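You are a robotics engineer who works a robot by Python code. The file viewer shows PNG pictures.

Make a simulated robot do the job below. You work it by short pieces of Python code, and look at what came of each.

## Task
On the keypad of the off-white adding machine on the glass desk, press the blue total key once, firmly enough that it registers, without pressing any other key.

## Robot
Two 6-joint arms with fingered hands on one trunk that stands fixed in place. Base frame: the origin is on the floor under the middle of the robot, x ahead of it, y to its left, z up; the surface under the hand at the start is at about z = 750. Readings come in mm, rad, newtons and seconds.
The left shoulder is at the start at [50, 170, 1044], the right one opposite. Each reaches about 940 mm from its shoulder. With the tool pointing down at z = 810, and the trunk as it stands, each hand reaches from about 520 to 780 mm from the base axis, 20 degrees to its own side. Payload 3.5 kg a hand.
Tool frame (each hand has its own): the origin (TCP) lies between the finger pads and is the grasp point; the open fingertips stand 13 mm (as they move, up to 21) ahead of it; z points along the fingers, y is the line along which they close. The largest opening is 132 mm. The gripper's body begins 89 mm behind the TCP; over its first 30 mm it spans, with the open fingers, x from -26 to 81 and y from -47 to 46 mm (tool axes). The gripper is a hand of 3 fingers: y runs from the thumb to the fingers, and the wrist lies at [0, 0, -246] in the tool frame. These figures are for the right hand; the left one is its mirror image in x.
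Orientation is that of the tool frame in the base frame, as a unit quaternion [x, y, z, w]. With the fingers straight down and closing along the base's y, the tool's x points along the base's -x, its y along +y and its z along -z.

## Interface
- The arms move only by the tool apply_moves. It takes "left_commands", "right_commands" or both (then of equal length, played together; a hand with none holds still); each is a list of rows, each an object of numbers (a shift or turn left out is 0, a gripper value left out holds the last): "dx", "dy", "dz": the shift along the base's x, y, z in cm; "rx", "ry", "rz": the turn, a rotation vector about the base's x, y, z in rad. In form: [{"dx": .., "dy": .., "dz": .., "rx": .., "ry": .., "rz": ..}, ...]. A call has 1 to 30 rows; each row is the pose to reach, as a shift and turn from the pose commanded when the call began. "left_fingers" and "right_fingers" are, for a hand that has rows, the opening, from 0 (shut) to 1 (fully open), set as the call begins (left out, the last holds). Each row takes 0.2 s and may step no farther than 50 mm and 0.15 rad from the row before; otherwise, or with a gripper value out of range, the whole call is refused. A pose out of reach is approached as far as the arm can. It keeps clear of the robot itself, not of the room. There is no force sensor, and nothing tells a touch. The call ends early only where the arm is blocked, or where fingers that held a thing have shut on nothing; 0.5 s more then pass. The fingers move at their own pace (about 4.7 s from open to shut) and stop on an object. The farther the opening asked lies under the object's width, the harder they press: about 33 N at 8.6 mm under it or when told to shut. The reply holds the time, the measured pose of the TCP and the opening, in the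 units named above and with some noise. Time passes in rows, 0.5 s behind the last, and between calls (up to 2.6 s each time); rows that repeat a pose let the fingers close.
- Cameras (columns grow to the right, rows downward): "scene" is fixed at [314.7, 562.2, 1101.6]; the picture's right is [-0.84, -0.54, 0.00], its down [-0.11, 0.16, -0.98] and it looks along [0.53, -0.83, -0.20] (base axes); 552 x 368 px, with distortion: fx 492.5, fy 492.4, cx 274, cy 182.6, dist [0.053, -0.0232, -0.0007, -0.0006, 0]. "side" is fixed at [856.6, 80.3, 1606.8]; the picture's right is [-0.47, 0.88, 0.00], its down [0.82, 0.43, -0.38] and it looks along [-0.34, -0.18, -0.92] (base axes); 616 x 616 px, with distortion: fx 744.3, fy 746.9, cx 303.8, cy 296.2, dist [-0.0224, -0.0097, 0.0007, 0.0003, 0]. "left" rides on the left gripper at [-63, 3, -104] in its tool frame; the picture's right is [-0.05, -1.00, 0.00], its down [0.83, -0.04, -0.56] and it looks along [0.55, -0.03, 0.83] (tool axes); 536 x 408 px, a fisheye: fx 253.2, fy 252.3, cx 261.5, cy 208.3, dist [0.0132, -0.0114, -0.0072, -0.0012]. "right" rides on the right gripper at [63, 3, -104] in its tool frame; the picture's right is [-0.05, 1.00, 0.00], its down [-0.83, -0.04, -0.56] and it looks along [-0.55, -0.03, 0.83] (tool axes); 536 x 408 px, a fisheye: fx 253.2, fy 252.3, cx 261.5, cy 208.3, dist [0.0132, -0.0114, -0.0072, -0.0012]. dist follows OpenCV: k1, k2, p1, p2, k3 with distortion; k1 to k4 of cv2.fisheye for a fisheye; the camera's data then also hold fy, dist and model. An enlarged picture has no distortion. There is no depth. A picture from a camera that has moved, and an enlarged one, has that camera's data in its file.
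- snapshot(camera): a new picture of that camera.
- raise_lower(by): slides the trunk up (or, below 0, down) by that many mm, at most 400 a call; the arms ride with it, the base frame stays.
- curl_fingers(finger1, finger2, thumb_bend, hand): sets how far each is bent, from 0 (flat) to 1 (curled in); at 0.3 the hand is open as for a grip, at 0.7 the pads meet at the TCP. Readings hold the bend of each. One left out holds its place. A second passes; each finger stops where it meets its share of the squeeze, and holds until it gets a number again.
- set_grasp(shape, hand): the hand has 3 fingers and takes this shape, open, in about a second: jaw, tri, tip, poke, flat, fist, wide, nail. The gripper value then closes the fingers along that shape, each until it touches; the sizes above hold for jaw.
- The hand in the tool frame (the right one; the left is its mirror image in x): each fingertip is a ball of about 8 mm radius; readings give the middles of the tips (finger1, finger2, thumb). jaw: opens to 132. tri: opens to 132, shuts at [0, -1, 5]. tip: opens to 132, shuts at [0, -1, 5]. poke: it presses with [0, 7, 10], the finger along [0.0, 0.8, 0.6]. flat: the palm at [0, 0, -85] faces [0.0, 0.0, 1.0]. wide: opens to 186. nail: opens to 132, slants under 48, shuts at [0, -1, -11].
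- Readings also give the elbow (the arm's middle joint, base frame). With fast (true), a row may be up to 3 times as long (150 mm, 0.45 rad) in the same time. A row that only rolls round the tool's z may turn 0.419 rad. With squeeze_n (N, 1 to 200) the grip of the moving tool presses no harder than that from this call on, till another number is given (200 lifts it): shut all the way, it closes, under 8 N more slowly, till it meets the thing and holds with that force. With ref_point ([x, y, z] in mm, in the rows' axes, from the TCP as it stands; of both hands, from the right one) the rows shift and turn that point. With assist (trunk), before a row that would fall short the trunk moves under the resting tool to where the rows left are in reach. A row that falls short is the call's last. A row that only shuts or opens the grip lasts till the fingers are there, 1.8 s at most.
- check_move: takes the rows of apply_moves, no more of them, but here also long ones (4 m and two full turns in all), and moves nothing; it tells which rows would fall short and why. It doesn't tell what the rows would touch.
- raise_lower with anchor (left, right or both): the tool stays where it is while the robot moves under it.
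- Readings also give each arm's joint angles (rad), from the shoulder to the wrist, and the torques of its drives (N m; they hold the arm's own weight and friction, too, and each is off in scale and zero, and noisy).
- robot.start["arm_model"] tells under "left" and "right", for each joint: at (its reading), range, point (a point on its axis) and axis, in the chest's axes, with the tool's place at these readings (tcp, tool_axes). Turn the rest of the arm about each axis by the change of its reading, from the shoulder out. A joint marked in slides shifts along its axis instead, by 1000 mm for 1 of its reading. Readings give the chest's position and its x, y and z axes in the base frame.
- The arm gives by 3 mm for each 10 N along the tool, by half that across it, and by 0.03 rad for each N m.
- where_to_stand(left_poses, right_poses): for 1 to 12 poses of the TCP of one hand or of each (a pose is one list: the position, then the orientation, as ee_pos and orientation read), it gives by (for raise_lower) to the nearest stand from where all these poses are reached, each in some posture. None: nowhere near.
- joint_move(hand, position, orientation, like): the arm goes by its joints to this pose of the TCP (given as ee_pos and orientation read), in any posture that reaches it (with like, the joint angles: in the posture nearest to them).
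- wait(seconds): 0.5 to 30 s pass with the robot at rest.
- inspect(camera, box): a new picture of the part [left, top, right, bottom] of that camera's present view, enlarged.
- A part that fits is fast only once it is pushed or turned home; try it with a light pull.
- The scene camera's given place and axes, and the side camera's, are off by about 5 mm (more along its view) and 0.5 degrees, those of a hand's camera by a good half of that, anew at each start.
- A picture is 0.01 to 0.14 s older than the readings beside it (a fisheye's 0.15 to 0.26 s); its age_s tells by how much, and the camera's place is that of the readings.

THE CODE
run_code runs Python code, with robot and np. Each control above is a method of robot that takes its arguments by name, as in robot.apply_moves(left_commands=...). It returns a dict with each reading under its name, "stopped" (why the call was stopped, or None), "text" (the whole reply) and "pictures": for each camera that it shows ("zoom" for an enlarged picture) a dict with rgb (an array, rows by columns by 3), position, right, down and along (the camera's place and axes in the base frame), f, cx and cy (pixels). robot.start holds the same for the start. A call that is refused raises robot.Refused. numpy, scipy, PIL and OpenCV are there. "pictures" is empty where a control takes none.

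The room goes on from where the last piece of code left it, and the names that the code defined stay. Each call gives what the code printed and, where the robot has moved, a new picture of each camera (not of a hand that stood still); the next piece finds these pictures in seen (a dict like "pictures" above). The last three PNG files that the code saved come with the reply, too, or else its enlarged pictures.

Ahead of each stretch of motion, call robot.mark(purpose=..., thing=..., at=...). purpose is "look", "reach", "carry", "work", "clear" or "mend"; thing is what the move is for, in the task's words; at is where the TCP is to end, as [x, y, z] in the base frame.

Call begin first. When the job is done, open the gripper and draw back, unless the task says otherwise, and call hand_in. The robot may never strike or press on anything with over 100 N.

Request:
begin()

```text
The code runs in /workdir/runs/start0.
time_s: 0.0
left_ee_pos: [645.2, 180.0, 1030.4]
left_orientation: [0.0, 1.0, 0.0, 0.0]
left_opening: 132.2
left_shape: jaw
left_bend: [0.3, 0.3, 0.3]
left_fingertips: [[-12.1, 74.2, 5.1], [11.9, 74.0, 4.7], [0.3, -75.2, 3.3]]
left_joint angles: [0.016, 1.937, 0.0, 0.218, 0.0, -1.937, 1.555]
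left_joint torques: [-1.01, 14.69, -0.46, 6.66, 0.11, 0.04, -0.05]
left_elbow: [548.5, 177.0, 1237.9]
right_ee_pos: [561.2, -323.7, 1050.8]
right_orientation: [0.0, 1.0, 0.0, 0.001]
right_opening: 132.0
right_shape: jaw
right_bend: [0.3, 0.3, 0.3]
right_fingertips: [[11.9, 73.6, 5.7], [-11.8, 74.4, 5.9], [-0.1, -75.3, 3.8]]
right_joint angles: [0.291, 2.007, 0.0, 0.168, 0.0, -2.005, -1.862]
right_joint torques: [0.19, 11.96, 0.58, 9.48, -0.22, 0.18, 0.07]
right_elbow: [475.3, -295.8, 1248.9]
trunk travel left (down, up): [-529.0, 181.0]
chest position: [0.9, 1.7, 1049.1]
chest axes: [[1.0, 0.0004, -0.0002], [-0.0004, 1.0, 0.0002], [0.0002, -0.0002, 1.0]]
at 0 s; pictures: scene, right, left, side
```

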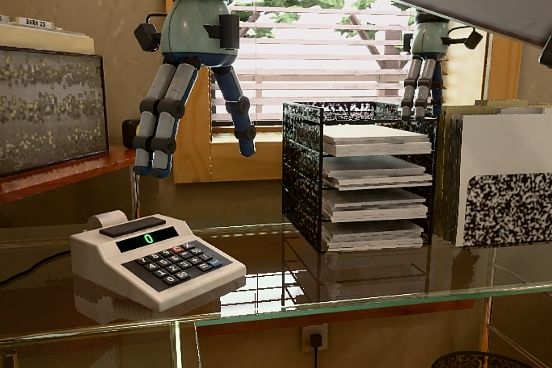

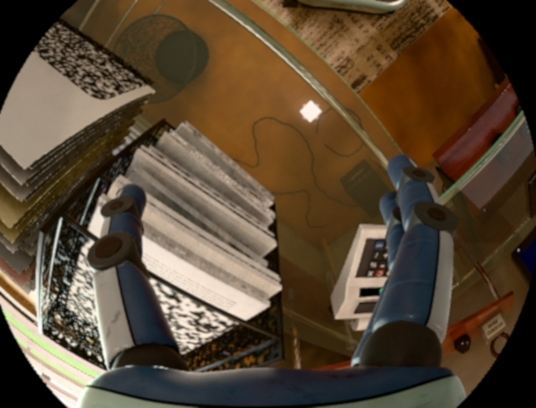

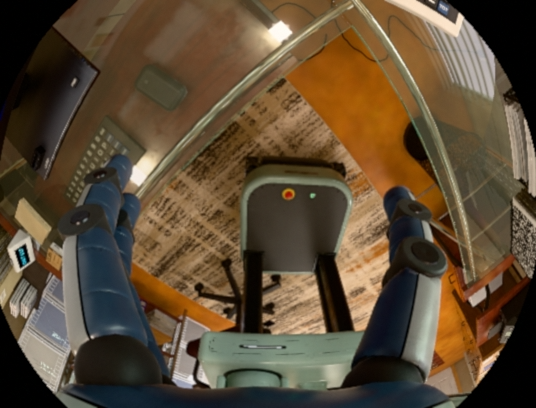

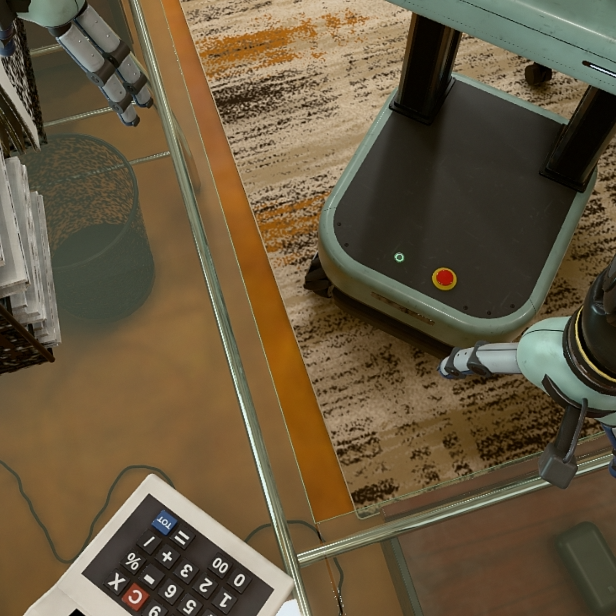

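```python
from PIL import Image
import cv2
print(robot.start.keys())
print(robot.start['arm_model'])
for k,v in robot.start['pictures'].items():
    print(k,{a:b for a,b in v.items() if a!='rgb'})
zs=robot.inspect(camera='side',box=[60,436,260,616])['pictures']['zoom']
zc=robot.inspect(camera='scene',box=[120,220,260,310])['pictures']['zoom']
for n,z in (('zs',zs),('zc',zc)):
    print({a:b for a,b in z.items() if a!='rgb'}, z['rgb'].shape)
    Image.fromarray(z['rgb']).save(n+'.png')
```

```text
dict_keys(['stopped', 'text', 'time_s', 'left_ee_pos', 'left_orientation', 'left_opening', 'left_shape', 'left_bend', 'left_fingertips', 'left_joint angles', 'left_joint torques', 'left_elbow', 'right_ee_pos', 'right_orientation', 'right_opening', 'right_shape', 'right_bend', 'right_fingertips', 'right_joint angles', 'right_joint torques', 'right_elbow', 'trunk travel left (down, up)', 'chest position', 'chest axes', 'pictures', 'arm_model'])
{'left': {'at': [0.01536, 1.93714, 0.00017, 0.21747, -0.00035, -1.93679, 1.55596], 'range': [[-1.8675, 1.8675], [0.66323, 2.40855], [0.0, 0.0], [0.0, 0.27925], [-2.86234, 2.86234], [-2.00713, 2.00713], [-3.00197, 3.00197]], 'point': [[49.8, 170.1, -134.3], [49.7, 170.2, -4.3], [329.8, 174.5, 103.2], [551.4, 177.9, 188.4], [551.4, 177.9, 188.4], [644.8, 179.3, 224.2], [644.8, 179.3, 159.2]], 'axis': [[-0.0002, 0.0002, 1.0], [0.0153, -0.9999, 0.0002], [0.0, 0.0, 0.0], [0.9334, 0.0144, 0.3585], [-0.9334, -0.0144, -0.3585], [0.0155, -0.9999, -0.0002], [-0.0006, -0.0002, 1.0]], 'slides': [False, False, False, True, False, False, False], 'tcp': [644.9, 179.4, -22.1], 'tool_axes': [[-1.0, -0.0006, -0.0006], [-0.0006, 1.0, 0.0002], [0.0006, 0.0002, -1.0]]}, 'right': {'at': [0.29182, 2.00713, 0.0, 0.16842, 0.0, -2.00503, -1.86296], 'range': [[-1.8675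, 1.8675], [0.66323, 2.40855], [0.0, 0.0], [0.0, 0.27925], [-2.86234, 2.86234], [-2.00713, 2.00713], [-3.00197, 3.00197]], 'point': [[49.8, -169.9, -134.3], [49.7, -169.8, -4.3], [310.1, -248.0, 122.6], [473.6, -297.1, 202.2], [473.6, -297.1, 202.2], [560.4, -323.2, 244.5], [560.6, -323.3, 179.5]], 'axis': [[0.0002, -0.0002, -1.0], [-0.2877, -0.9577, 0.0001], [0.0, 0.0, 0.0], [0.8679, -0.2607, 0.4228], [0.8679, -0.2607, 0.4228], [-0.2877, -0.9577, 0.0001], [0.0022, -0.0008, -1.0]], 'slides': [False, False, False, True, False, False, False], 'tcp': [561.0, -323.4, -1.8], 'tool_axes': [[-1.0, -0.0004, -0.0022], [-0.0004, 1.0, -0.0008], [0.0022, -0.0008, -1.0]]}}
scene {'position': array([ 314.7,  562.2, 1101.6]), 'right': array([-0.8424, -0.5389,  0.    ]), 'down': array([-0.1051,  0.1643, -0.9808]), 'along': array([ 0.5286, -0.8262, -0.1951]), 'f': 492.5, 'cx': 274.0, 'cy': 182.6, 'fy': 492.4, 'dist': array([ 0.053 , -0.0232, -0.0007, -0.0006,  0.    ]), 'model': 'radial', 'age_s': 0.081}
right {'position': array([ 499.3, -320.8, 1155.5]), 'right': array([0.0496, 0.9988, 0.    ]), 'down': array([ 0.8294, -0.0412,  0.5571]), 'along': array([ 0.5565, -0.0276, -0.8304]), 'f': 253.2, 'cx': 261.5, 'cy': 208.3, 'fy': 252.3, 'dist': array([ 0.0132, -0.0114, -0.0072, -0.0012]), 'model': 'fisheye', 'age_s': 0.183}
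left {'position': array([ 707.,  183., 1134.]), 'right': array([ 5.310e-02, -9.986e-01,  4.000e-04]), 'down': array([-0.8309, -0.0439,  0.5546]), 'along': array([-0.5539, -0.0298, -0.8321]), 'f': 253.2, 'cx': 261.5, 'cy': 208.3, 'fy': 252.3, 'dist': array([ 0.0132, -0.0114, -0.0072, -0.0012]), 'model': 'fisheye', 'age_s': 0.183}
side {'position': array([ 856.6,   80.3, 1606.8]), 'right': array([-0.4697,  0.8828,  0.    ]), 'down': array([ 0.8157,  0.434 , -0.3825]), 'along': array([-0.3377, -0.1797, -0.924 ]), 'f': 744.3, 'cx': 303.8, 'cy': 296.2, 'fy': 746.9, 'dist': array([-0.0224, -0.0097,  0.0007,  0.0003,  0.    ]), 'model': 'radial', 'age_s': 0.054}
{'position': array([ 856.6,   80.3, 1606.8]), 'right': array([-0.4697,  0.8828,  0.    ]), 'down': array([ 0.8157,  0.434 , -0.3825]), 'along': array([-0.3377, -0.1797, -0.924 ]), 'f': 2272.1, 'cx': 749.7, 'cy': -373.8, 'age_s': 0.054} (616, 616, 3)
{'position': array([ 314.7,  562.2, 1101.6]), 'right': array([-0.8424, -0.5389,  0.    ]), 'down': array([-0.1051,  0.1643, -0.9808]), 'along': array([ 0.5286, -0.8262, -0.1951]), 'f': 1952.2, 'cx': 607.0, 'cy': -139.5, 'age_s': 0.081} (372, 552, 3)
at 0 s; pictures: zs.png, zc.png
```

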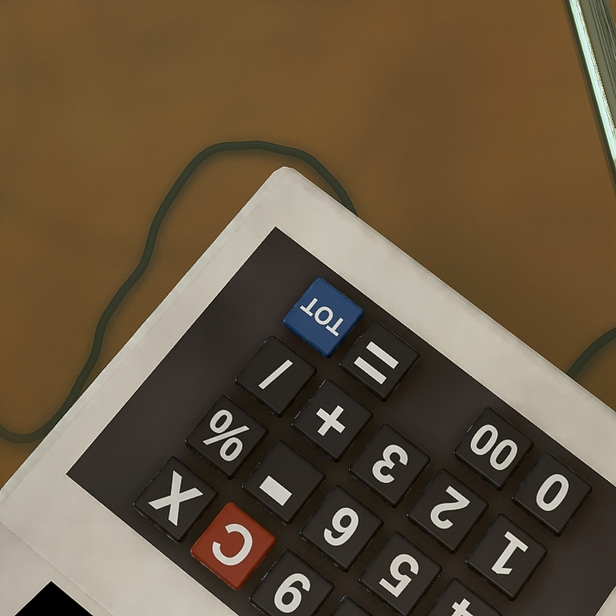

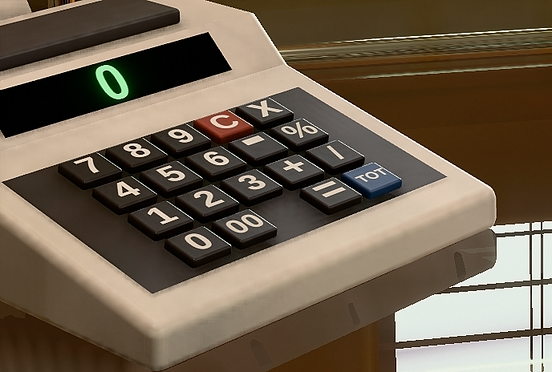

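```python
def ray(c,u,v):
    if 'model' in c and c.get('dist') is not None:
        K=np.array([[c['f'],0,c['cx']],[0,c.get('fy',c['f']),c['cy']],[0,0,1.]])
        p=np.array([[[u,v]]],float)
        if c['model']=='fisheye': x,y=cv2.fisheye.undistortPoints(p,K,np.array(c['dist']))[0,0]
        else: x,y=cv2.undistortPoints(p,K,np.array(c['dist']))[0,0]
    else:
        x=(u-c['cx'])/c['f']; y=(v-c['cy'])/c['f']
    d=x*np.array(c['right'])+y*np.array(c['down'])+np.array(c['along'])
    return np.array(c['position'],float),d/np.linalg.norm(d)
def tri(rs):
    A=np.zeros((3,3));b=np.zeros(3)
    for o,d in rs:
        M=np.eye(3)-np.outer(d,d);A+=M;b+=M@o
    p=np.linalg.solve(A,b)
    return p,[round(float(np.linalg.norm(np.cross(p-o,d))),1) for o,d in rs]
np.set_printoptions(precision=3,suppress=True)
keys={'TOT':((323,316),(372,176)),'=':((374,363),(330,190)),'/':((275,374),(335,151)),'+':((331,420),(294,166)),'%':((226,435),(300,129)),'X':((175,498),(264,108)),'C':((233,545),(223,122)),'-':((279,488),(257,141)),'3':((390,464),(251,182)),'2':((448,508),(207,197)),'1':((507,553),(160,214)),'0':((552,492),(198,240)),'00':((494,447),(244,223)),'6':((341,527),(216,157)),'5':((399,572),(171,173)),'9':((291,592),(181,135))}
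P={}
for k,(a,b) in keys.items():
    P[k],e=tri([ray(zs,*a),ray(zc,*b)]);print(k,P[k],e)
X=np.array(list(P.values()));c=X.mean(0);U,S,V=np.linalg.svd(X-c);print(c,S,V)
zr=robot.inspect(camera='right',box=[320,215,420,325])['pictures']['zoom']
zl=robot.inspect(camera='left',box=[380,0,480,70])['pictures']['zoom']
zc2=robot.inspect(camera='scene',box=[50,190,270,335])['pictures']['zoom']
for n,z in (('zr',zr),('zl',zl),('zc2',zc2)):
    Image.fromarray(z['rgb']).save(n+'.png')
```

```text
TOT [855.632 -87.198 789.387] [0.7, 0.7]
= [860.454 -63.617 789.231] [0.5, 0.5]
/ [879.485 -90.088 795.808] [0.8, 0.8]
+ [882.969 -65.637 795.373] [0.6, 0.6]
% [903.331 -93.081 801.044] [0.6, 0.6]
X [927.594 -95.84  806.194] [0.9, 0.9]
C [930.692 -71.287 805.723] [0.9, 0.9]
- [908.622 -68.834 801.265] [0.0, 0.0]
3 [885.638 -40.67  795.162] [0.7, 0.7]
2 [888.365 -16.3   795.52 ] [0.8, 0.8]
1 [891.296   8.238 795.325] [1.1, 1.1]
0 [867.674  11.107 789.845] [0.6, 0.6]
00 [864.627 -13.269 789.779] [0.7, 0.7]
6 [909.578 -43.948 801.039] [0.6, 0.6]
5 [912.613 -19.685 800.515] [1.0, 1.0]
9 [933.644 -46.996 805.952] [0.7, 0.7]
[893.888 -49.819 797.323] [140.411  95.904   1.437] [[ 0.273 -0.958  0.087]
 [-0.936 -0.285 -0.205]
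 [ 0.221 -0.026 -0.975]]
at 0 s; pictures: zr.png, zl.png, zc2.png
```

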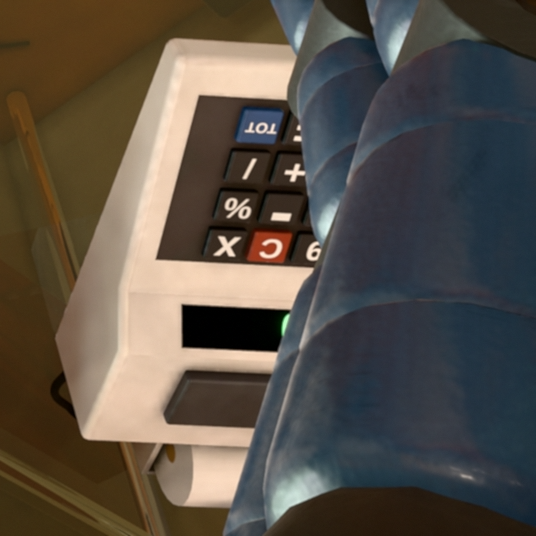

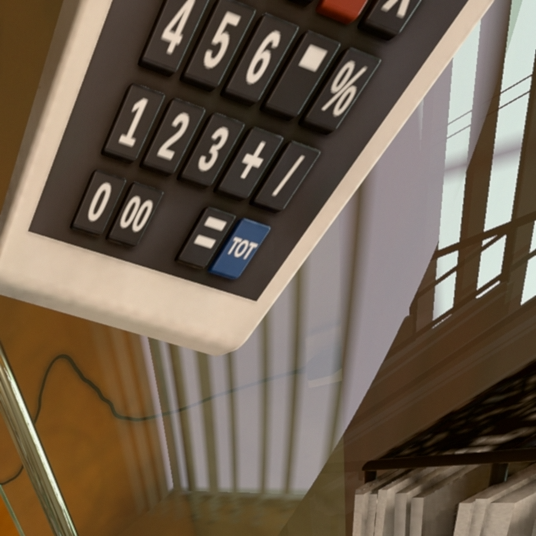

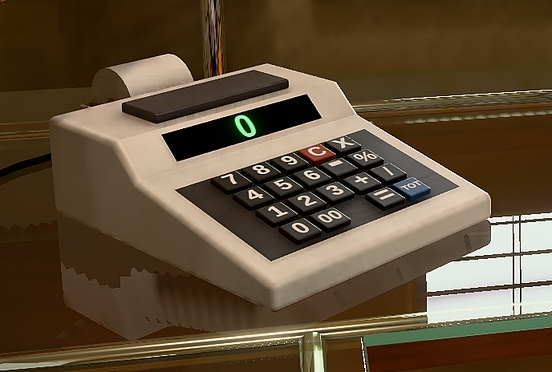

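```python
from scipy.spatial.transform import Rotation as Rot
rs=[ray(zs,323,316),ray(zc,372,176),ray(zr,260,128),ray(zl,243,248)]
print('all',tri(rs))
import itertools
for i,j in itertools.combinations(range(4),2): print(i,j,tri([rs[i],rs[j]]))
S0=robot.start['pictures']
def onz(r,z):
    o,d=r;return o+d*(z-o[2])/d[2]
print('tray bottom',onz(ray(S0['scene'],322,252),750),onz(ray(S0['scene'],283,216),750),onz(ray(S0['scene'],431,245),750))
print('tray top front-left',tri([ray(S0['scene'],322,108),ray(S0['right'],279,338)]))
def orient(tilt,az,roll):
    # tool down, rolled about own z, tilted outward along azimuth az
    R0=Rot.from_quat([0,1,0,0])
    return Rot.from_euler('z',az,degrees=True)*Rot.from_euler('y',-tilt,degrees=True)*R0*Rot.from_euler('z',roll,degrees=True)
for tilt in (20,25,28,30,35,40):
    for roll in (0,90,-90):
        q=orient(tilt,6,roll).as_quat()
        r=robot.where_to_stand(right_poses=[[850,-87,790]+list(q)])
        print(tilt,roll,r['text'][:200].replace('\n',' | '))
```

```text
all (array([855.343, -86.891, 787.604]), [1.1, 1.8, 1.0, 1.7])
0 1 (array([855.632, -87.198, 789.387]), [0.7, 0.7])
0 2 (array([854.788, -87.694, 787.169]), [0.5, 0.5])
0 3 (array([855.825, -88.272, 783.803]), [0.9, 0.9])
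1 2 (array([855.261, -87.079, 788.216]), [1.4, 1.4])
1 3 (array([853.075, -82.413, 791.12 ]), [0.5, 0.5])
2 3 (array([855.776, -86.34 , 785.591]), [0.1, 0.1])
tray bottom [ 770.347 -340.613  750.   ] [ 994.828 -546.407  750.   ] [ 588.376 -514.598  750.   ]
tray top front-left (array([ 754.53 , -312.151, 1043.513]), [14.7, 14.7])
20 0 by: None
20 90 by: None
20 -90 by: None
25 0 by: None
25 90 by: None
25 -90 by: None
28 0 by: None
28 90 by: None
28 -90 by: None
30 0 by: None
30 90 by: None
30 -90 by: None
35 0 by: None
35 90 by: None
35 -90 by: None
40 0 by: 0.0
40 90 by: 0.0
40 -90 by: None
at 0 s; pictures: scene, side
```

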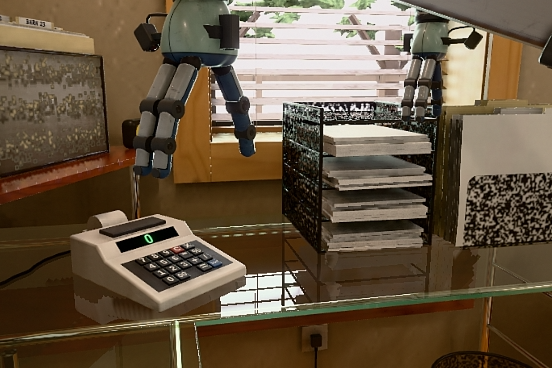

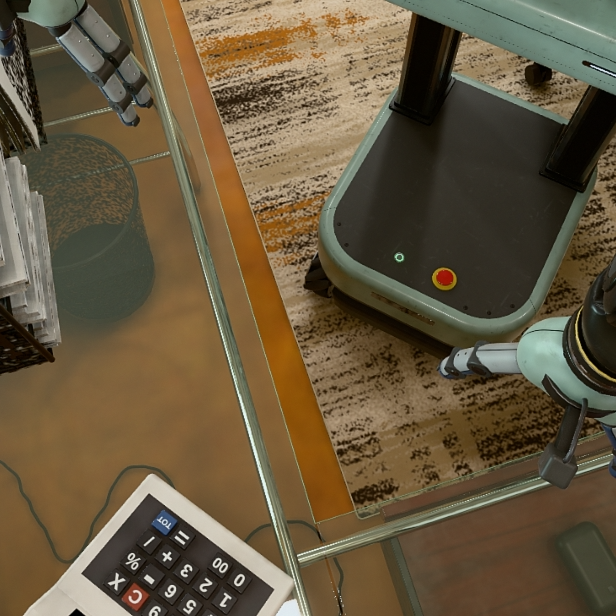

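```python
KEY=np.array([855.3,-87.0,787.6]); N=np.array([-0.221,0.026,0.975]); N/=np.linalg.norm(N)
robot.mark(purpose='reach',thing='blue total key',at=list(np.round(KEY+N*50,1)))
r=robot.set_grasp(shape='poke',hand='right')
print(r['text'])
z1=robot.inspect(camera='scene',box=[370,0,490,130])['pictures']['zoom']
z2=robot.inspect(camera='side',box=[0,0,180,180])['pictures']['zoom']
Image.fromarray(z1['rgb']).save('z1.png');Image.fromarray(z2['rgb']).save('z2.png')
```

```text
time_s: 1.6
left_ee_pos: [645.6, 179.6, 1030.3]
left_orientation: [0.0, 1.0, 0.0, 0.0]
left_opening: 132.2
left_shape: jaw
left_bend: [0.3, 0.3, 0.3]
left_fingertips: [[-12.1, 74.2, 5.1], [11.9, 74.0, 4.7], [0.3, -75.2, 3.3]]
left_joint angles: [0.016, 1.937, 0.0, 0.218, 0.0, -1.937, 1.557]
left_joint torques: [-0.14, 15.04, 0.21, 7.38, 0.1, 0.05, 0.02]
left_elbow: [548.5, 177.0, 1237.9]
right_ee_pos: [561.3, -324.1, 1050.7]
right_orientation: [0.0, 1.0, 0.0, 0.001]
right_opening: 0.3
right_shape: poke
right_bend: [0.72, 0.72, 1.0]
right_fingertips: [[12.0, 15.8, -17.9], [-11.8, 15.7, -18.1], [0.3, 25.3, -14.5]]
right_joint angles: [0.291, 2.007, 0.0, 0.169, 0.0, -2.005, -1.864]
right_joint torques: [0.28, 12.11, 1.2, 9.48, -0.21, 0.11, 0.05]
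right_elbow: [474.0, -300.0, 1247.5]
trunk travel left (down, up): [-529.0, 181.0]
chest position: [0.9, 1.7, 1049.1]
chest axes: [[1.0, 0.0, -0.0002], [0.0, 1.0, 0.0002], [0.0002, -0.0002, 1.0]]
at 2 s; pictures: scene, right, side, z1.png, z2.png
```

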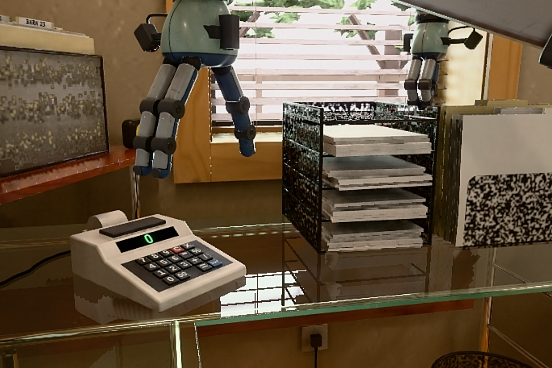

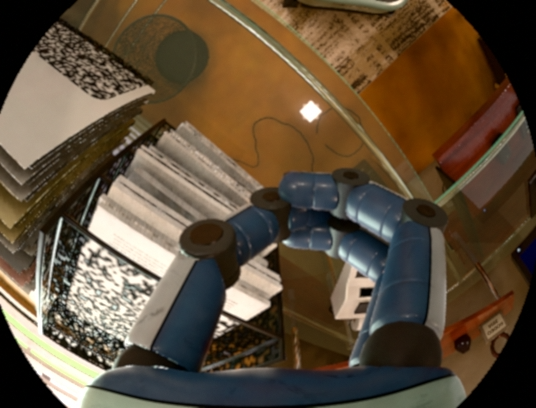

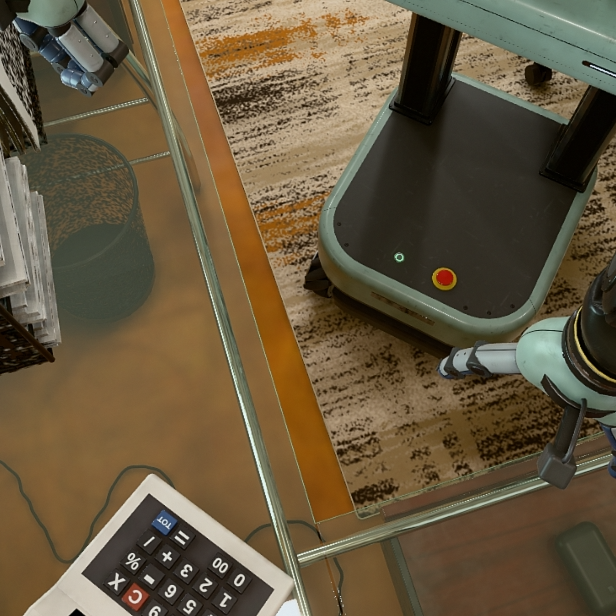

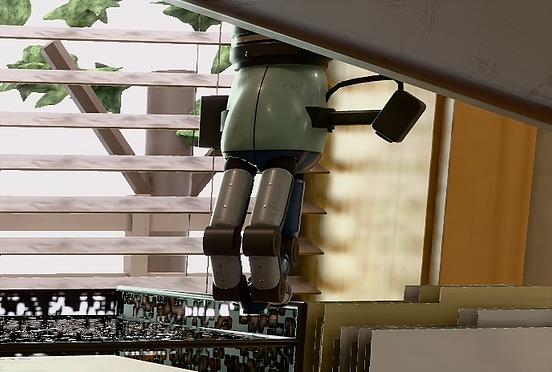

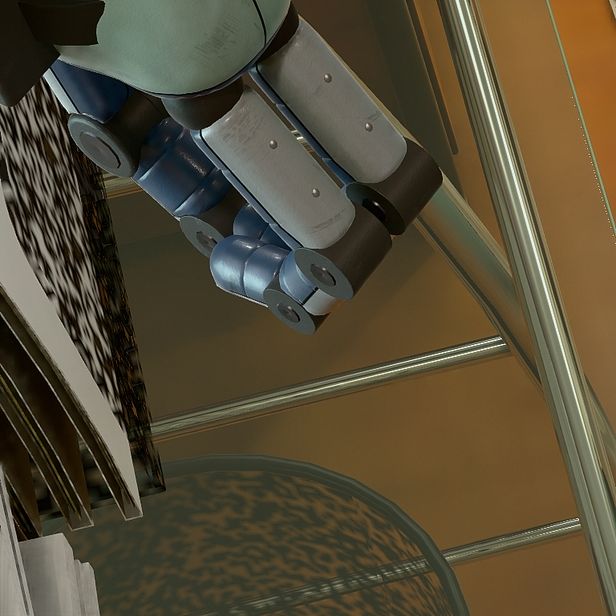

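```python
r=robot.snapshot(camera='right');print(r['text'], r.keys())
r=robot.inspect(camera='right',box=[160,120,460,340]);print(r['text'])
z1=r['pictures']['zoom'];Image.fromarray(z1['rgb']).save('z1.png')
r=robot.inspect(camera='right',box=[240,155,370,265])
z2=r['pictures']['zoom'];Image.fromarray(z2['rgb']).save('z2.png')
```

```text
taken dict_keys(['stopped', 'text', 'taken', 'pictures'])
1.31 times; it has an f, cx and cy of its own
at 2 s; pictures: z1.png, z2.png
```

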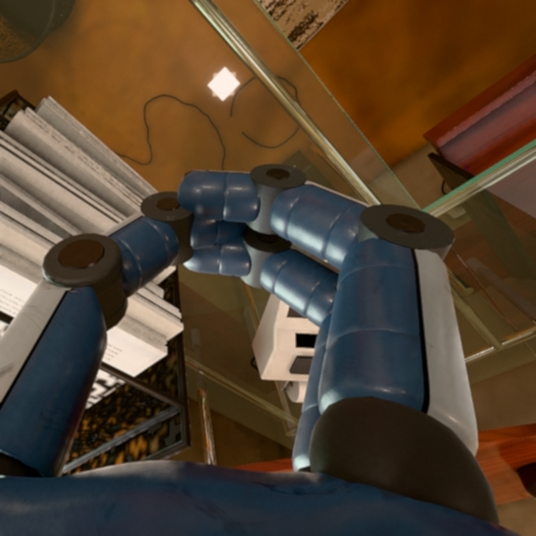

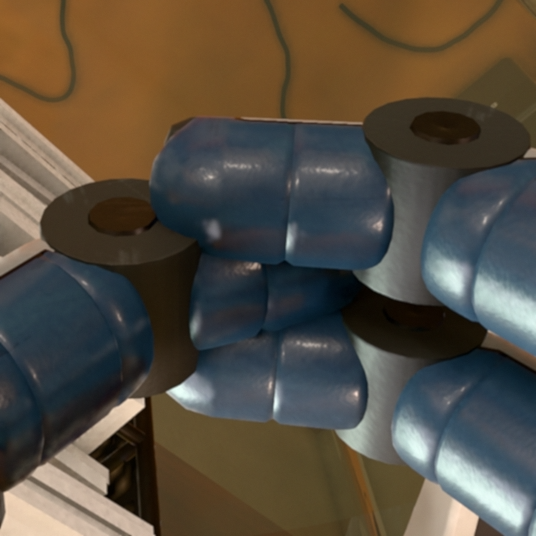

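```python
r=robot.wait(seconds=0.5)
print('\n'.join(l for l in r['text'].split('\n') if not l.startswith('left')))
```

```text
time_s: 2.1
right_ee_pos: [561.3, -324.1, 1050.7]
right_orientation: [0.0, 1.0, 0.0, 0.001]
right_opening: 0.3
right_shape: poke
right_bend: [0.72, 0.72, 1.0]
right_fingertips: [[12.6, 18.2, -20.8], [-11.7, 18.1, -20.9], [-0.2, 26.3, -17.6]]
right_joint angles: [0.291, 2.007, 0.0, 0.169, 0.0, -2.005, -1.864]
right_joint torques: [-0.02, 12.03, 1.19, 8.87, -0.28, 0.2, 0.03]
right_elbow: [474.0, -300.0, 1247.5]
trunk travel left (down, up): [-529.0, 181.0]
chest position: [0.9, 1.7, 1049.1]
chest axes: [[1.0, 0.0, -0.0002], [0.0, 1.0, 0.0002], [0.0002, -0.0002, 1.0]]
at 2 s; pictures: scene, side
```

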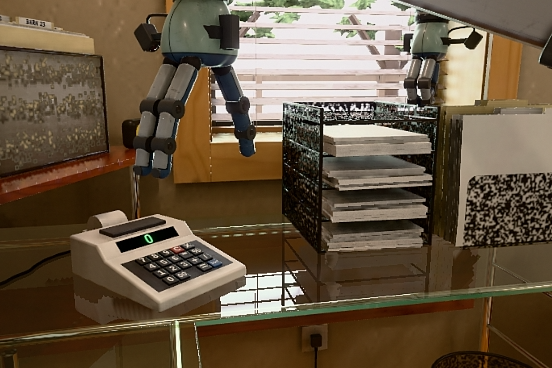

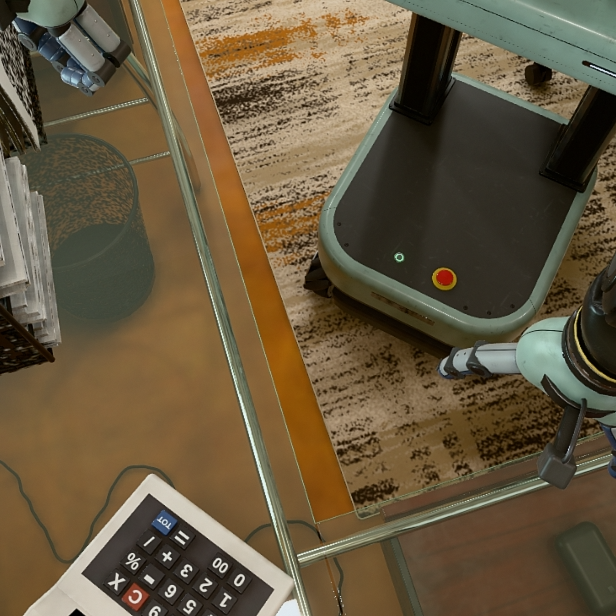

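```python
r=robot.inspect(camera='right',box=[160,120,460,340])
z1=r['pictures']['zoom'];Image.fromarray(z1['rgb']).save('z1.png')
z2=robot.inspect(camera='side',box=[10,10,130,130])['pictures']['zoom'];Image.fromarray(z2['rgb']).save('z2.png')
z3=robot.inspect(camera='scene',box=[385,50,465,115])['pictures']['zoom'];Image.fromarray(z3['rgb']).save('z3.png')
```

```text
at 2 s; pictures: z1.png, z2.png, z3.png
```

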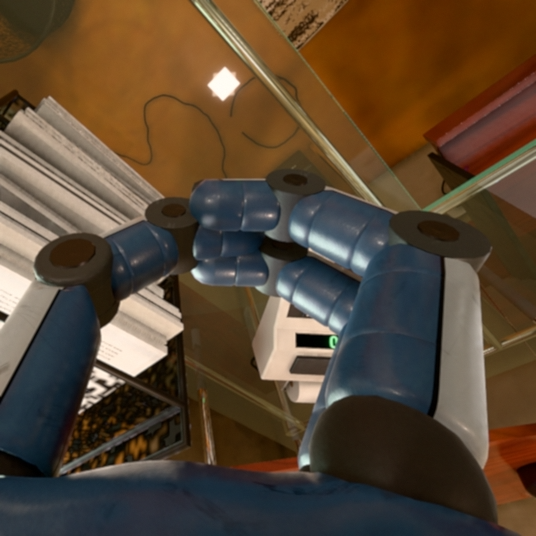

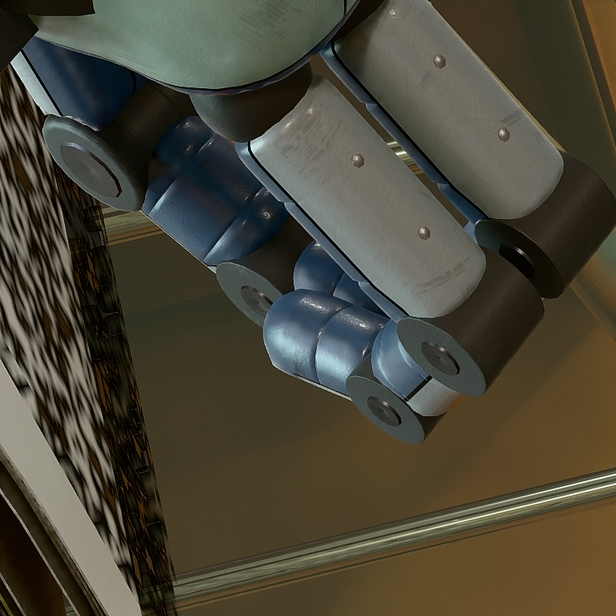

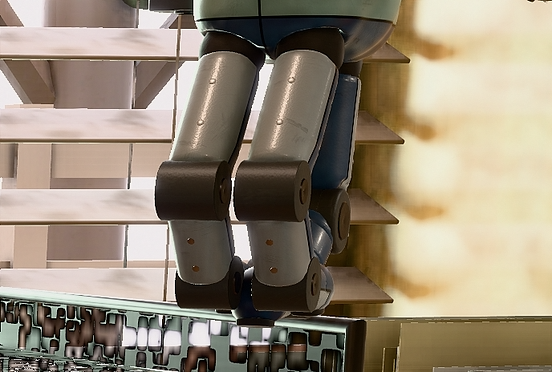

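```python
print('tray side',onz(ray(S0['side'],53,360),750),'papers',onz(ray(S0['side'],59,343),775),onz(ray(S0['side'],45,195),775))
TIP=np.array([0,0.6,5.2])
cur_p=np.array([561.2,-323.9,1050.7]);cur_R=Rot.from_quat([0,1,0,0.001])
def rows_to(p0,R0,p1,R1,n,ctrl=None,ease=True):
    rv=(R1*R0.inv()).as_rotvec();out=[]
    for i in range(1,n+1):
        t=i/n;s=(1-np.cos(np.pi*t))/2 if ease else t
        p=p0+(p1-p0)*s if ctrl is None else (1-s)**2*p0+2*s*(1-s)*np.array(ctrl)+s*s*p1
        d=(p-p0)/10;w=rv*s
        out.append(dict(dx=float(d[0]),dy=float(d[1]),dz=float(d[2]),rx=float(w[0]),ry=float(w[1]),rz=float(w[2])))
    return out
for tilt in (30,33,36,40):
    R1=orient(tilt,3,-20)
    ph=KEY+N*(8+45)-R1.apply(TIP); pp=KEY+N*(8-10)-R1.apply(TIP)
    rows=rows_to(cur_p,cur_R,ph,R1,16,ctrl=[720,-130,990])+rows_to(cur_p,cur_R,pp,R1,1)
    print(tilt,ph,R1.inv().apply(-N),robot.check_move(right_commands=rows)['text'])
```

```text
tray side [ 758.869 -314.578  750.   ] papers [ 741.144 -308.97   775.   ] [ 584.944 -441.435  775.   ]
30 [841.198 -86.312 843.877] [0.292 0.066 0.954] every row is in reach
right fingertips at the last pose, as now bent (base frame): [[827.0, -76.0, 798.0], [846.0, -67.0, 810.0], [835.0, -64.0, 800.0]]
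33 [840.961 -86.324 843.744] [0.339 0.083 0.937] every row is in reach
right fingertips at the last pose, as now bent (base frame): [[826.0, -76.0, 797.0], [845.0, -67.0, 809.0], [835.0, -64.0, 799.0]]
36 [840.731 -86.336 843.599] [0.385 0.1   0.918] every row is in reach
right fingertips at the last pose, as now bent (base frame): [[826.0, -76.0, 795.0], [844.0, -67.0, 809.0], [834.0, -64.0, 798.0]]
40 [840.436 -86.352 843.387] [0.444 0.122 0.888] every row is in reach
right fingertips at the last pose, as now bent (base frame): [[825.0, -76.0, 793.0], [842.0, -67.0, 808.0], [833.0, -64.0, 797.0]]
at 2 s; pictures: scene, side
```

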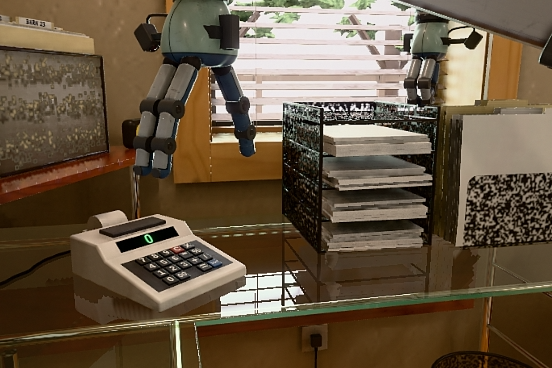

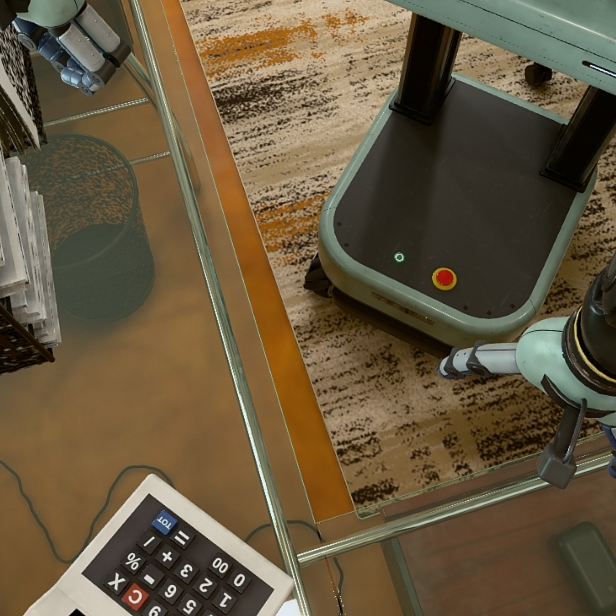

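```python
R1=orient(33,3,-20)
ph=KEY+N*(8+40)-R1.apply(TIP)
rows=rows_to(cur_p,cur_R,ph,R1,16,ctrl=[695,-140,990])
robot.mark(purpose='reach',thing='blue total key',at=[float(x) for x in np.round(ph,1)])
r=robot.apply_moves(right_commands=rows)
def show(r): print('\n'.join(l for l in r['text'].split('\n') if not l.startswith('left')), r['stopped'])
show(r);print(ph,R1.as_quat())
cur_p=ph.copy();cur_R=R1
```

```text
time_s: 6.1
right_ee_pos: [841.5, -85.4, 837.7]
right_orientation: [-0.192, 0.94, -0.043, 0.28]
right_opening: 0.3
right_shape: poke
right_bend: [0.72, 0.72, 1.0]
right_fingertips: [[12.1, 19.0, -22.0], [-11.5, 18.8, -22.1], [-0.7, 26.8, -20.6]]
right_joint angles: [-0.119, 1.567, 0.0, 0.243, -0.044, -0.995, -1.843]
right_joint torques: [0.41, 15.73, 1.21, -0.98, -0.25, 0.69, 0.03]
right_elbow: [608.9, -102.9, 1041.9]
right joints allow a turn about the tool's z of: [4.712, -1.047]
trunk travel left (down, up): [-529.0, 181.0]
chest position: [1.0, 2.0, 1049.1]
chest axes: [[1.0, 0.0, -0.0004], [0.0, 1.0, -0.0001], [0.0004, 0.0001, 1.0]] None
[842.066 -86.454 838.87 ] [-0.191  0.94  -0.042  0.281]
at 6 s; pictures: scene, right, side
```

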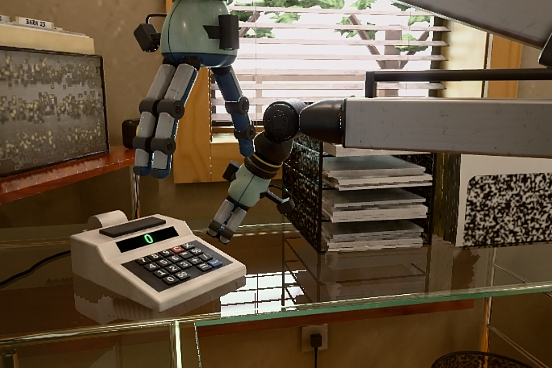

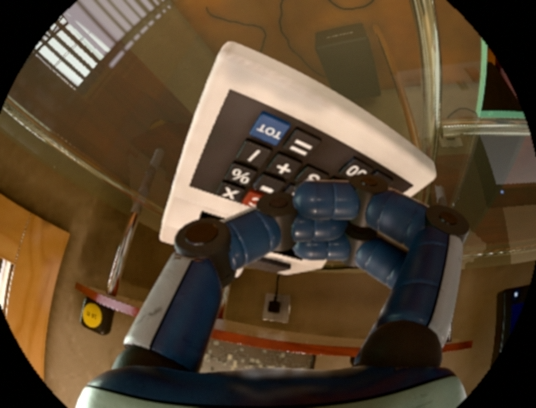

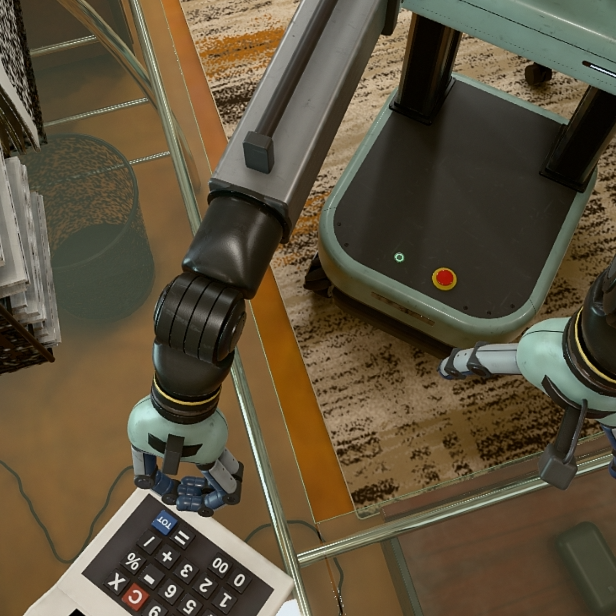

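```python
zh=robot.inspect(camera='right',box=[200,80,350,210])['pictures']['zoom'];Image.fromarray(zh['rgb']).save('zh.png')
robot.mark(purpose='mend',thing='one finger out for the blue total key',at=[float(x) for x in np.round(cur_p,1)])
r=robot.curl_fingers(finger1=0.5,hand='right')
show(r)
z3=robot.inspect(camera='scene',box=[160,190,280,290])['pictures']['zoom'];Image.fromarray(z3['rgb']).save('z3.png')
z2=robot.inspect(camera='side',box=[120,440,260,580])['pictures']['zoom'];Image.fromarray(z2['rgb']).save('z2.png')
```

```text
time_s: 7.6
right_ee_pos: [841.5, -85.5, 837.7]
right_orientation: [-0.192, 0.94, -0.043, 0.28]
right_opening: 0.3
right_shape: fingers
right_bend: [0.71, 0.73, 1.0]
right_fingertips: [[12.1, 16.5, -10.7], [-12.0, 15.7, -18.7], [0.3, 24.1, -14.1]]
right_joint angles: [-0.119, 1.567, 0.0, 0.243, -0.044, -0.995, -1.843]
right_joint torques: [0.16, 15.48, 0.87, -1.52, -0.31, 0.63, 0.03]
right_elbow: [608.9, -102.9, 1041.9]
trunk travel left (down, up): [-529.0, 181.0]
chest position: [1.0, 2.0, 1049.1]
chest axes: [[1.0, 0.0, -0.0004], [0.0, 1.0, -0.0001], [0.0004, 0.0001, 1.0]] None
at 8 s; pictures: scene, side, zh.png, z3.png, z2.png
```

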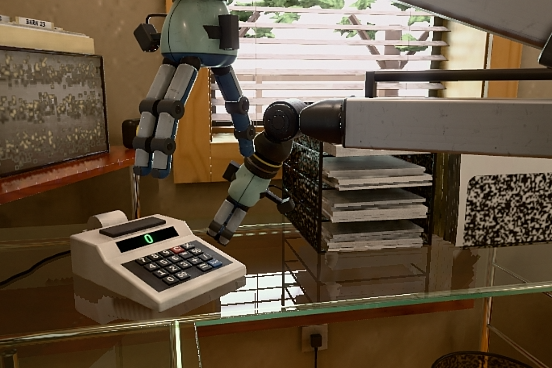

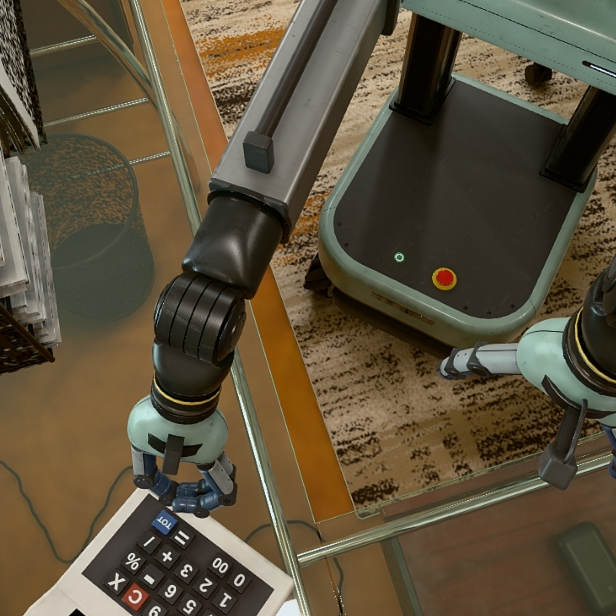

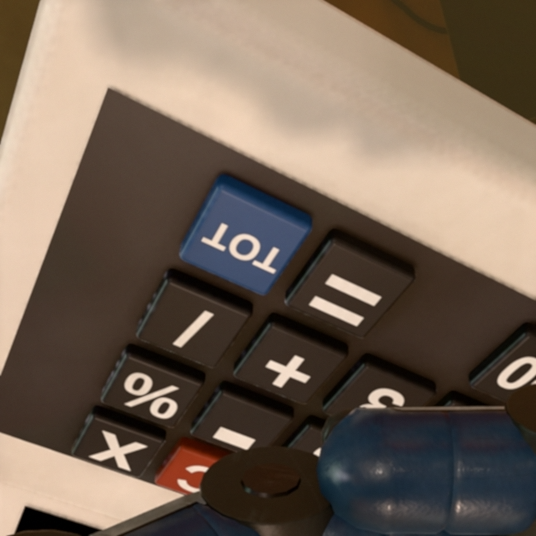

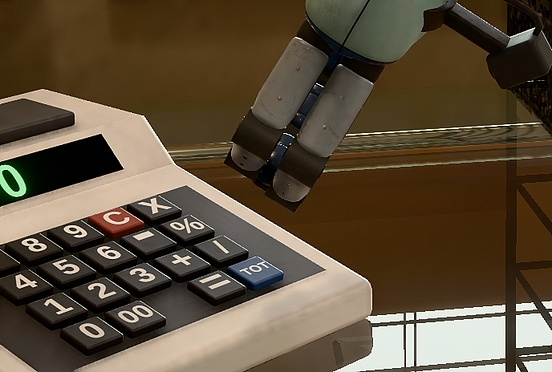

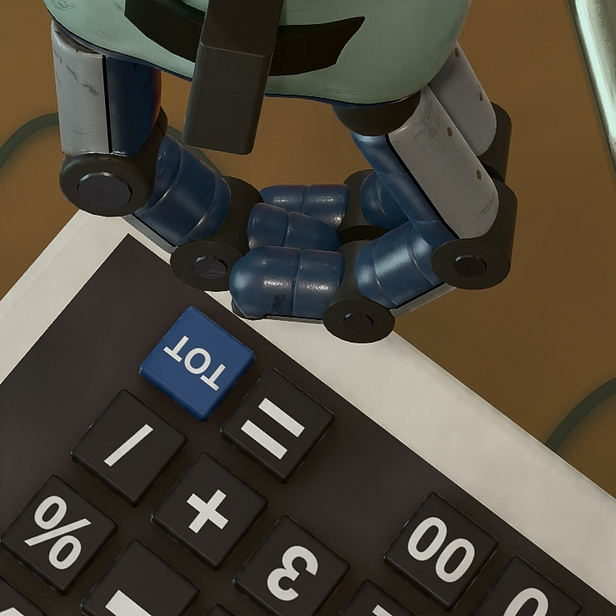

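```python
r=robot.wait(seconds=2.0)
show(r)
z1=robot.inspect(camera='right',box=[160,90,460,310])['pictures']['zoom'];Image.fromarray(z1['rgb']).save('z1.png')
```

```text
time_s: 9.6
right_ee_pos: [841.4, -85.5, 837.7]
right_orientation: [-0.192, 0.94, -0.043, 0.28]
right_opening: 0.3
right_shape: fingers
right_bend: [0.69, 0.73, 1.0]
right_fingertips: [[11.2, 16.7, -8.3], [-13.2, 16.3, -18.0], [0.1, 23.8, -13.2]]
right_joint angles: [-0.119, 1.567, 0.0, 0.243, -0.044, -0.995, -1.843]
right_joint torques: [0.41, 15.7, 0.98, -1.62, -0.25, 0.68, 0.05]
right_elbow: [608.9, -102.9, 1041.9]
trunk travel left (down, up): [-529.0, 181.0]
chest position: [1.0, 2.0, 1049.1]
chest axes: [[1.0, 0.0, -0.0004], [0.0, 1.0, -0.0001], [0.0004, 0.0001, 1.0]] None
at 10 s; pictures: scene, side, z1.png
```

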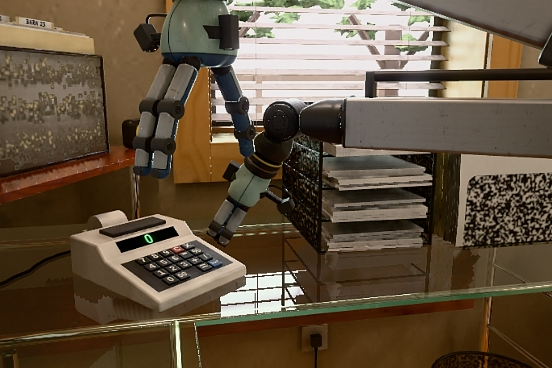

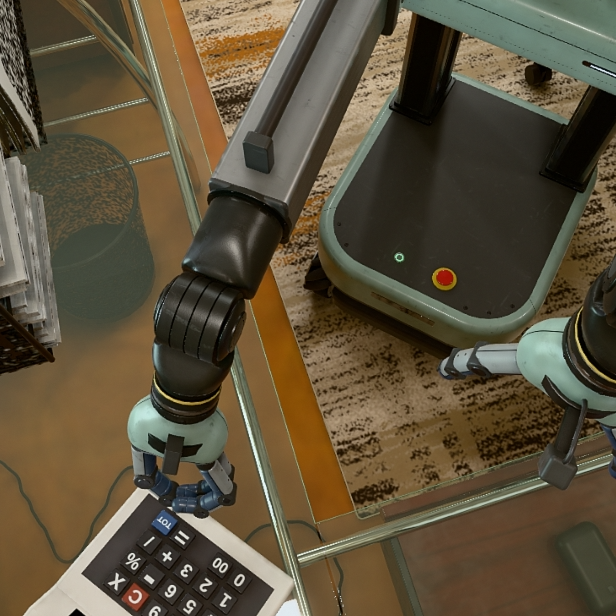

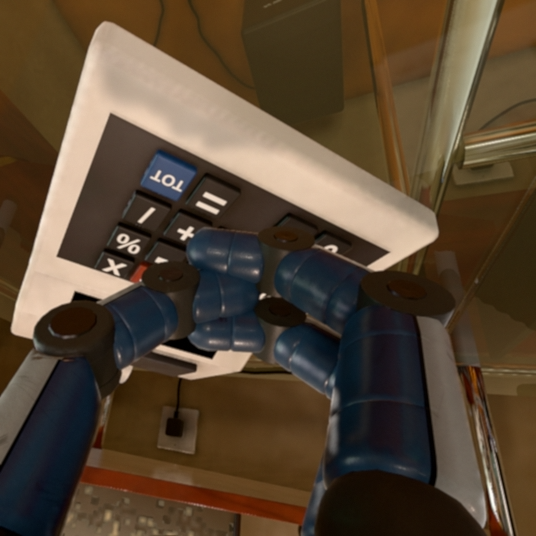

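```python
r=robot.curl_fingers(finger1=0.5,thumb_bend=0.3,hand='right')
show(r)
z1=robot.inspect(camera='right',box=[100,70,460,330])['pictures']['zoom'];Image.fromarray(z1['rgb']).save('z1.png')
z3=robot.inspect(camera='scene',box=[160,190,280,290])['pictures']['zoom'];Image.fromarray(z3['rgb']).save('z3.png')
z2=robot.inspect(camera='side',box=[100,430,260,590])['pictures']['zoom'];Image.fromarray(z2['rgb']).save('z2.png')
```

```text
time_s: 10.8
right_ee_pos: [841.5, -85.5, 837.7]
right_orientation: [-0.192, 0.94, -0.043, 0.28]
right_opening: 16.0
right_shape: fingers
right_bend: [0.51, 0.75, 0.96]
right_fingertips: [[12.5, 39.9, 4.9], [-11.4, 11.7, -19.1], [0.3, 19.6, -14.9]]
right_joint angles: [-0.119, 1.567, 0.0, 0.243, -0.044, -0.995, -1.843]
right_joint torques: [0.01, 16.02, 1.12, -1.32, -0.29, 0.66, 0.03]
right_elbow: [608.9, -102.9, 1041.9]
trunk travel left (down, up): [-529.0, 181.0]
chest position: [1.0, 2.0, 1049.1]
chest axes: [[1.0, 0.0, -0.0004], [0.0, 1.0, -0.0001], [0.0004, 0.0001, 1.0]] None
at 11 s; pictures: scene, right, side, z1.png, z3.png, z2.png
```

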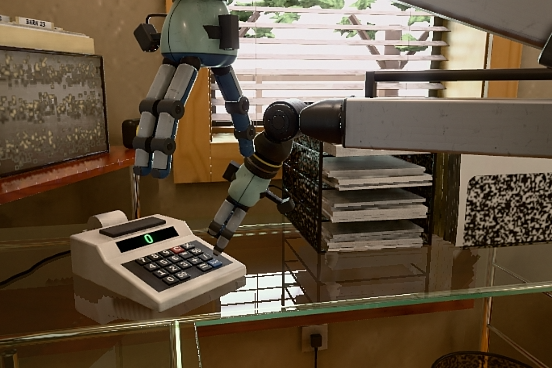

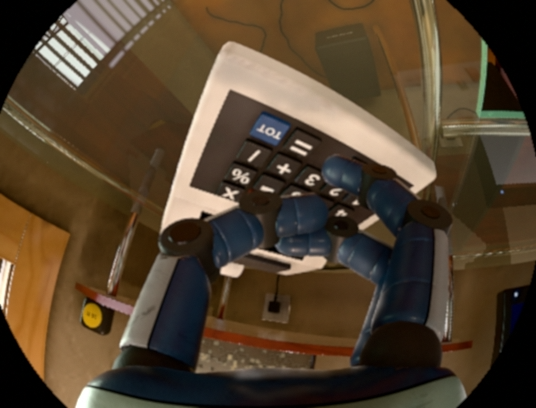

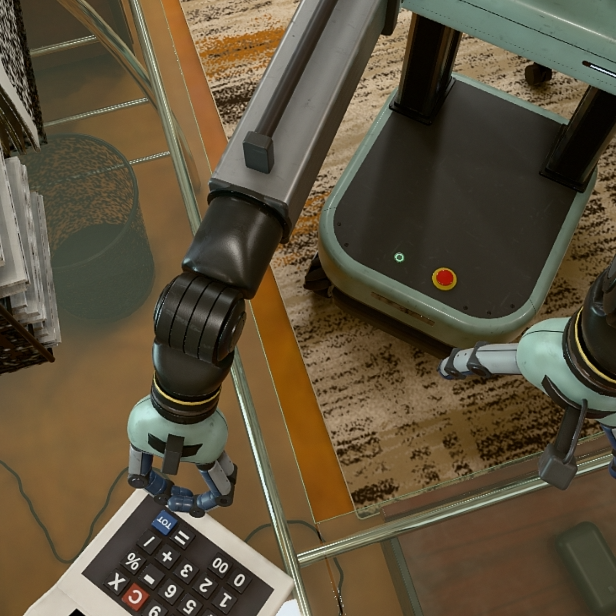

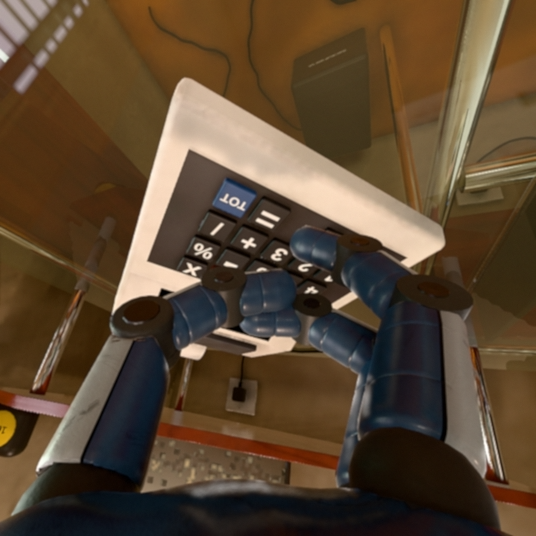

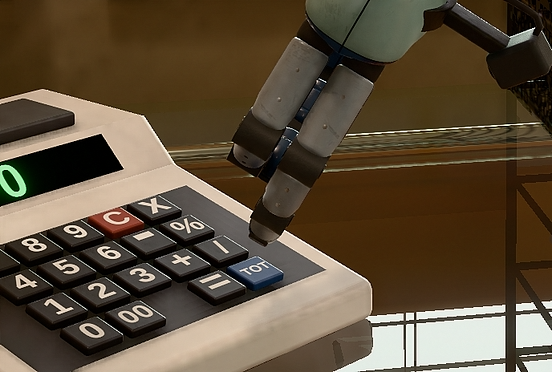

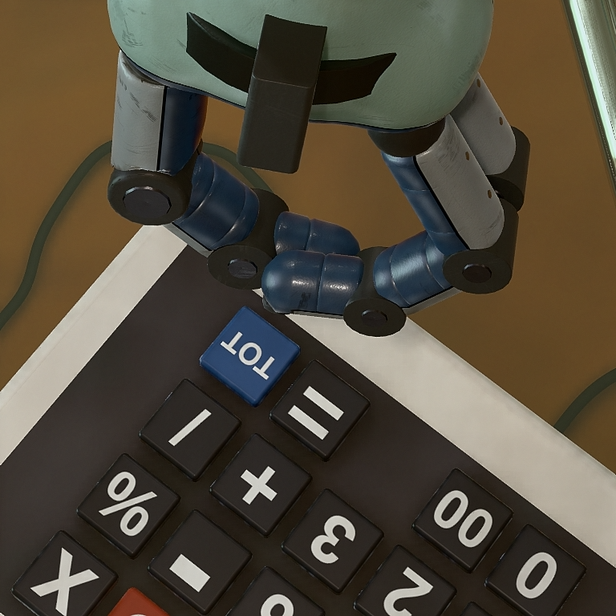

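```python
def proj(c,p):
    d=np.array(p)-c['position'];x=d@c['right'];y=d@c['down'];z=d@c['along']
    return np.array([c['cx']+c['f']*x/z,c['cy']+c['f']*y/z]),c['f']/z
def onplane(r,p0,n):
    o,d=r;return o+d*((p0-o)@n)/(d@n)
print(onplane(ray(zh,242,247),KEY,N))
print(tri(rs+[ray(zh,242,247)]), tri([rs[0],ray(zh,242,247)]))
def tipw(r,i=0): return np.array(r['right_ee_pos'])+Rot.from_quat(r['right_orientation']).apply(r['right_fingertips'][i])
tw=tipw(r);print('tip',tw,'height',(tw-KEY)@N-8)
def draw(z,name,r):
    im=np.ascontiguousarray(z['rgb']).copy()
    for i in range(3):
        u,s=proj(z,tipw(r,i));cv2.circle(im,tuple(int(round(a)) for a in u),int(8*s),(0,255,0) if i==0 else (255,255,0),1)
    u,s=proj(z,KEY);cv2.drawMarker(im,tuple(int(round(a)) for a in u),(255,0,0),cv2.MARKER_CROSS,14,1)
    Image.fromarray(im).save(name)
z1=robot.inspect(camera='right',box=[230,90,400,260])['pictures']['zoom']
draw(z1,'z1.png',r);draw(z2,'z2.png',r);draw(z3,'z3.png',r)
```

```text
[852.956 -84.443 787.   ]
(array([854.874, -86.212, 787.493]), [1.8, 2.2, 1.1, 1.1, 2.5]) (array([854.397, -86.213, 786.758]), [2.1, 2.1])
tip [821.106 -53.366 819.707] height 31.732486114618546
at 11 s; pictures: z1.png, z2.png, z3.png
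```

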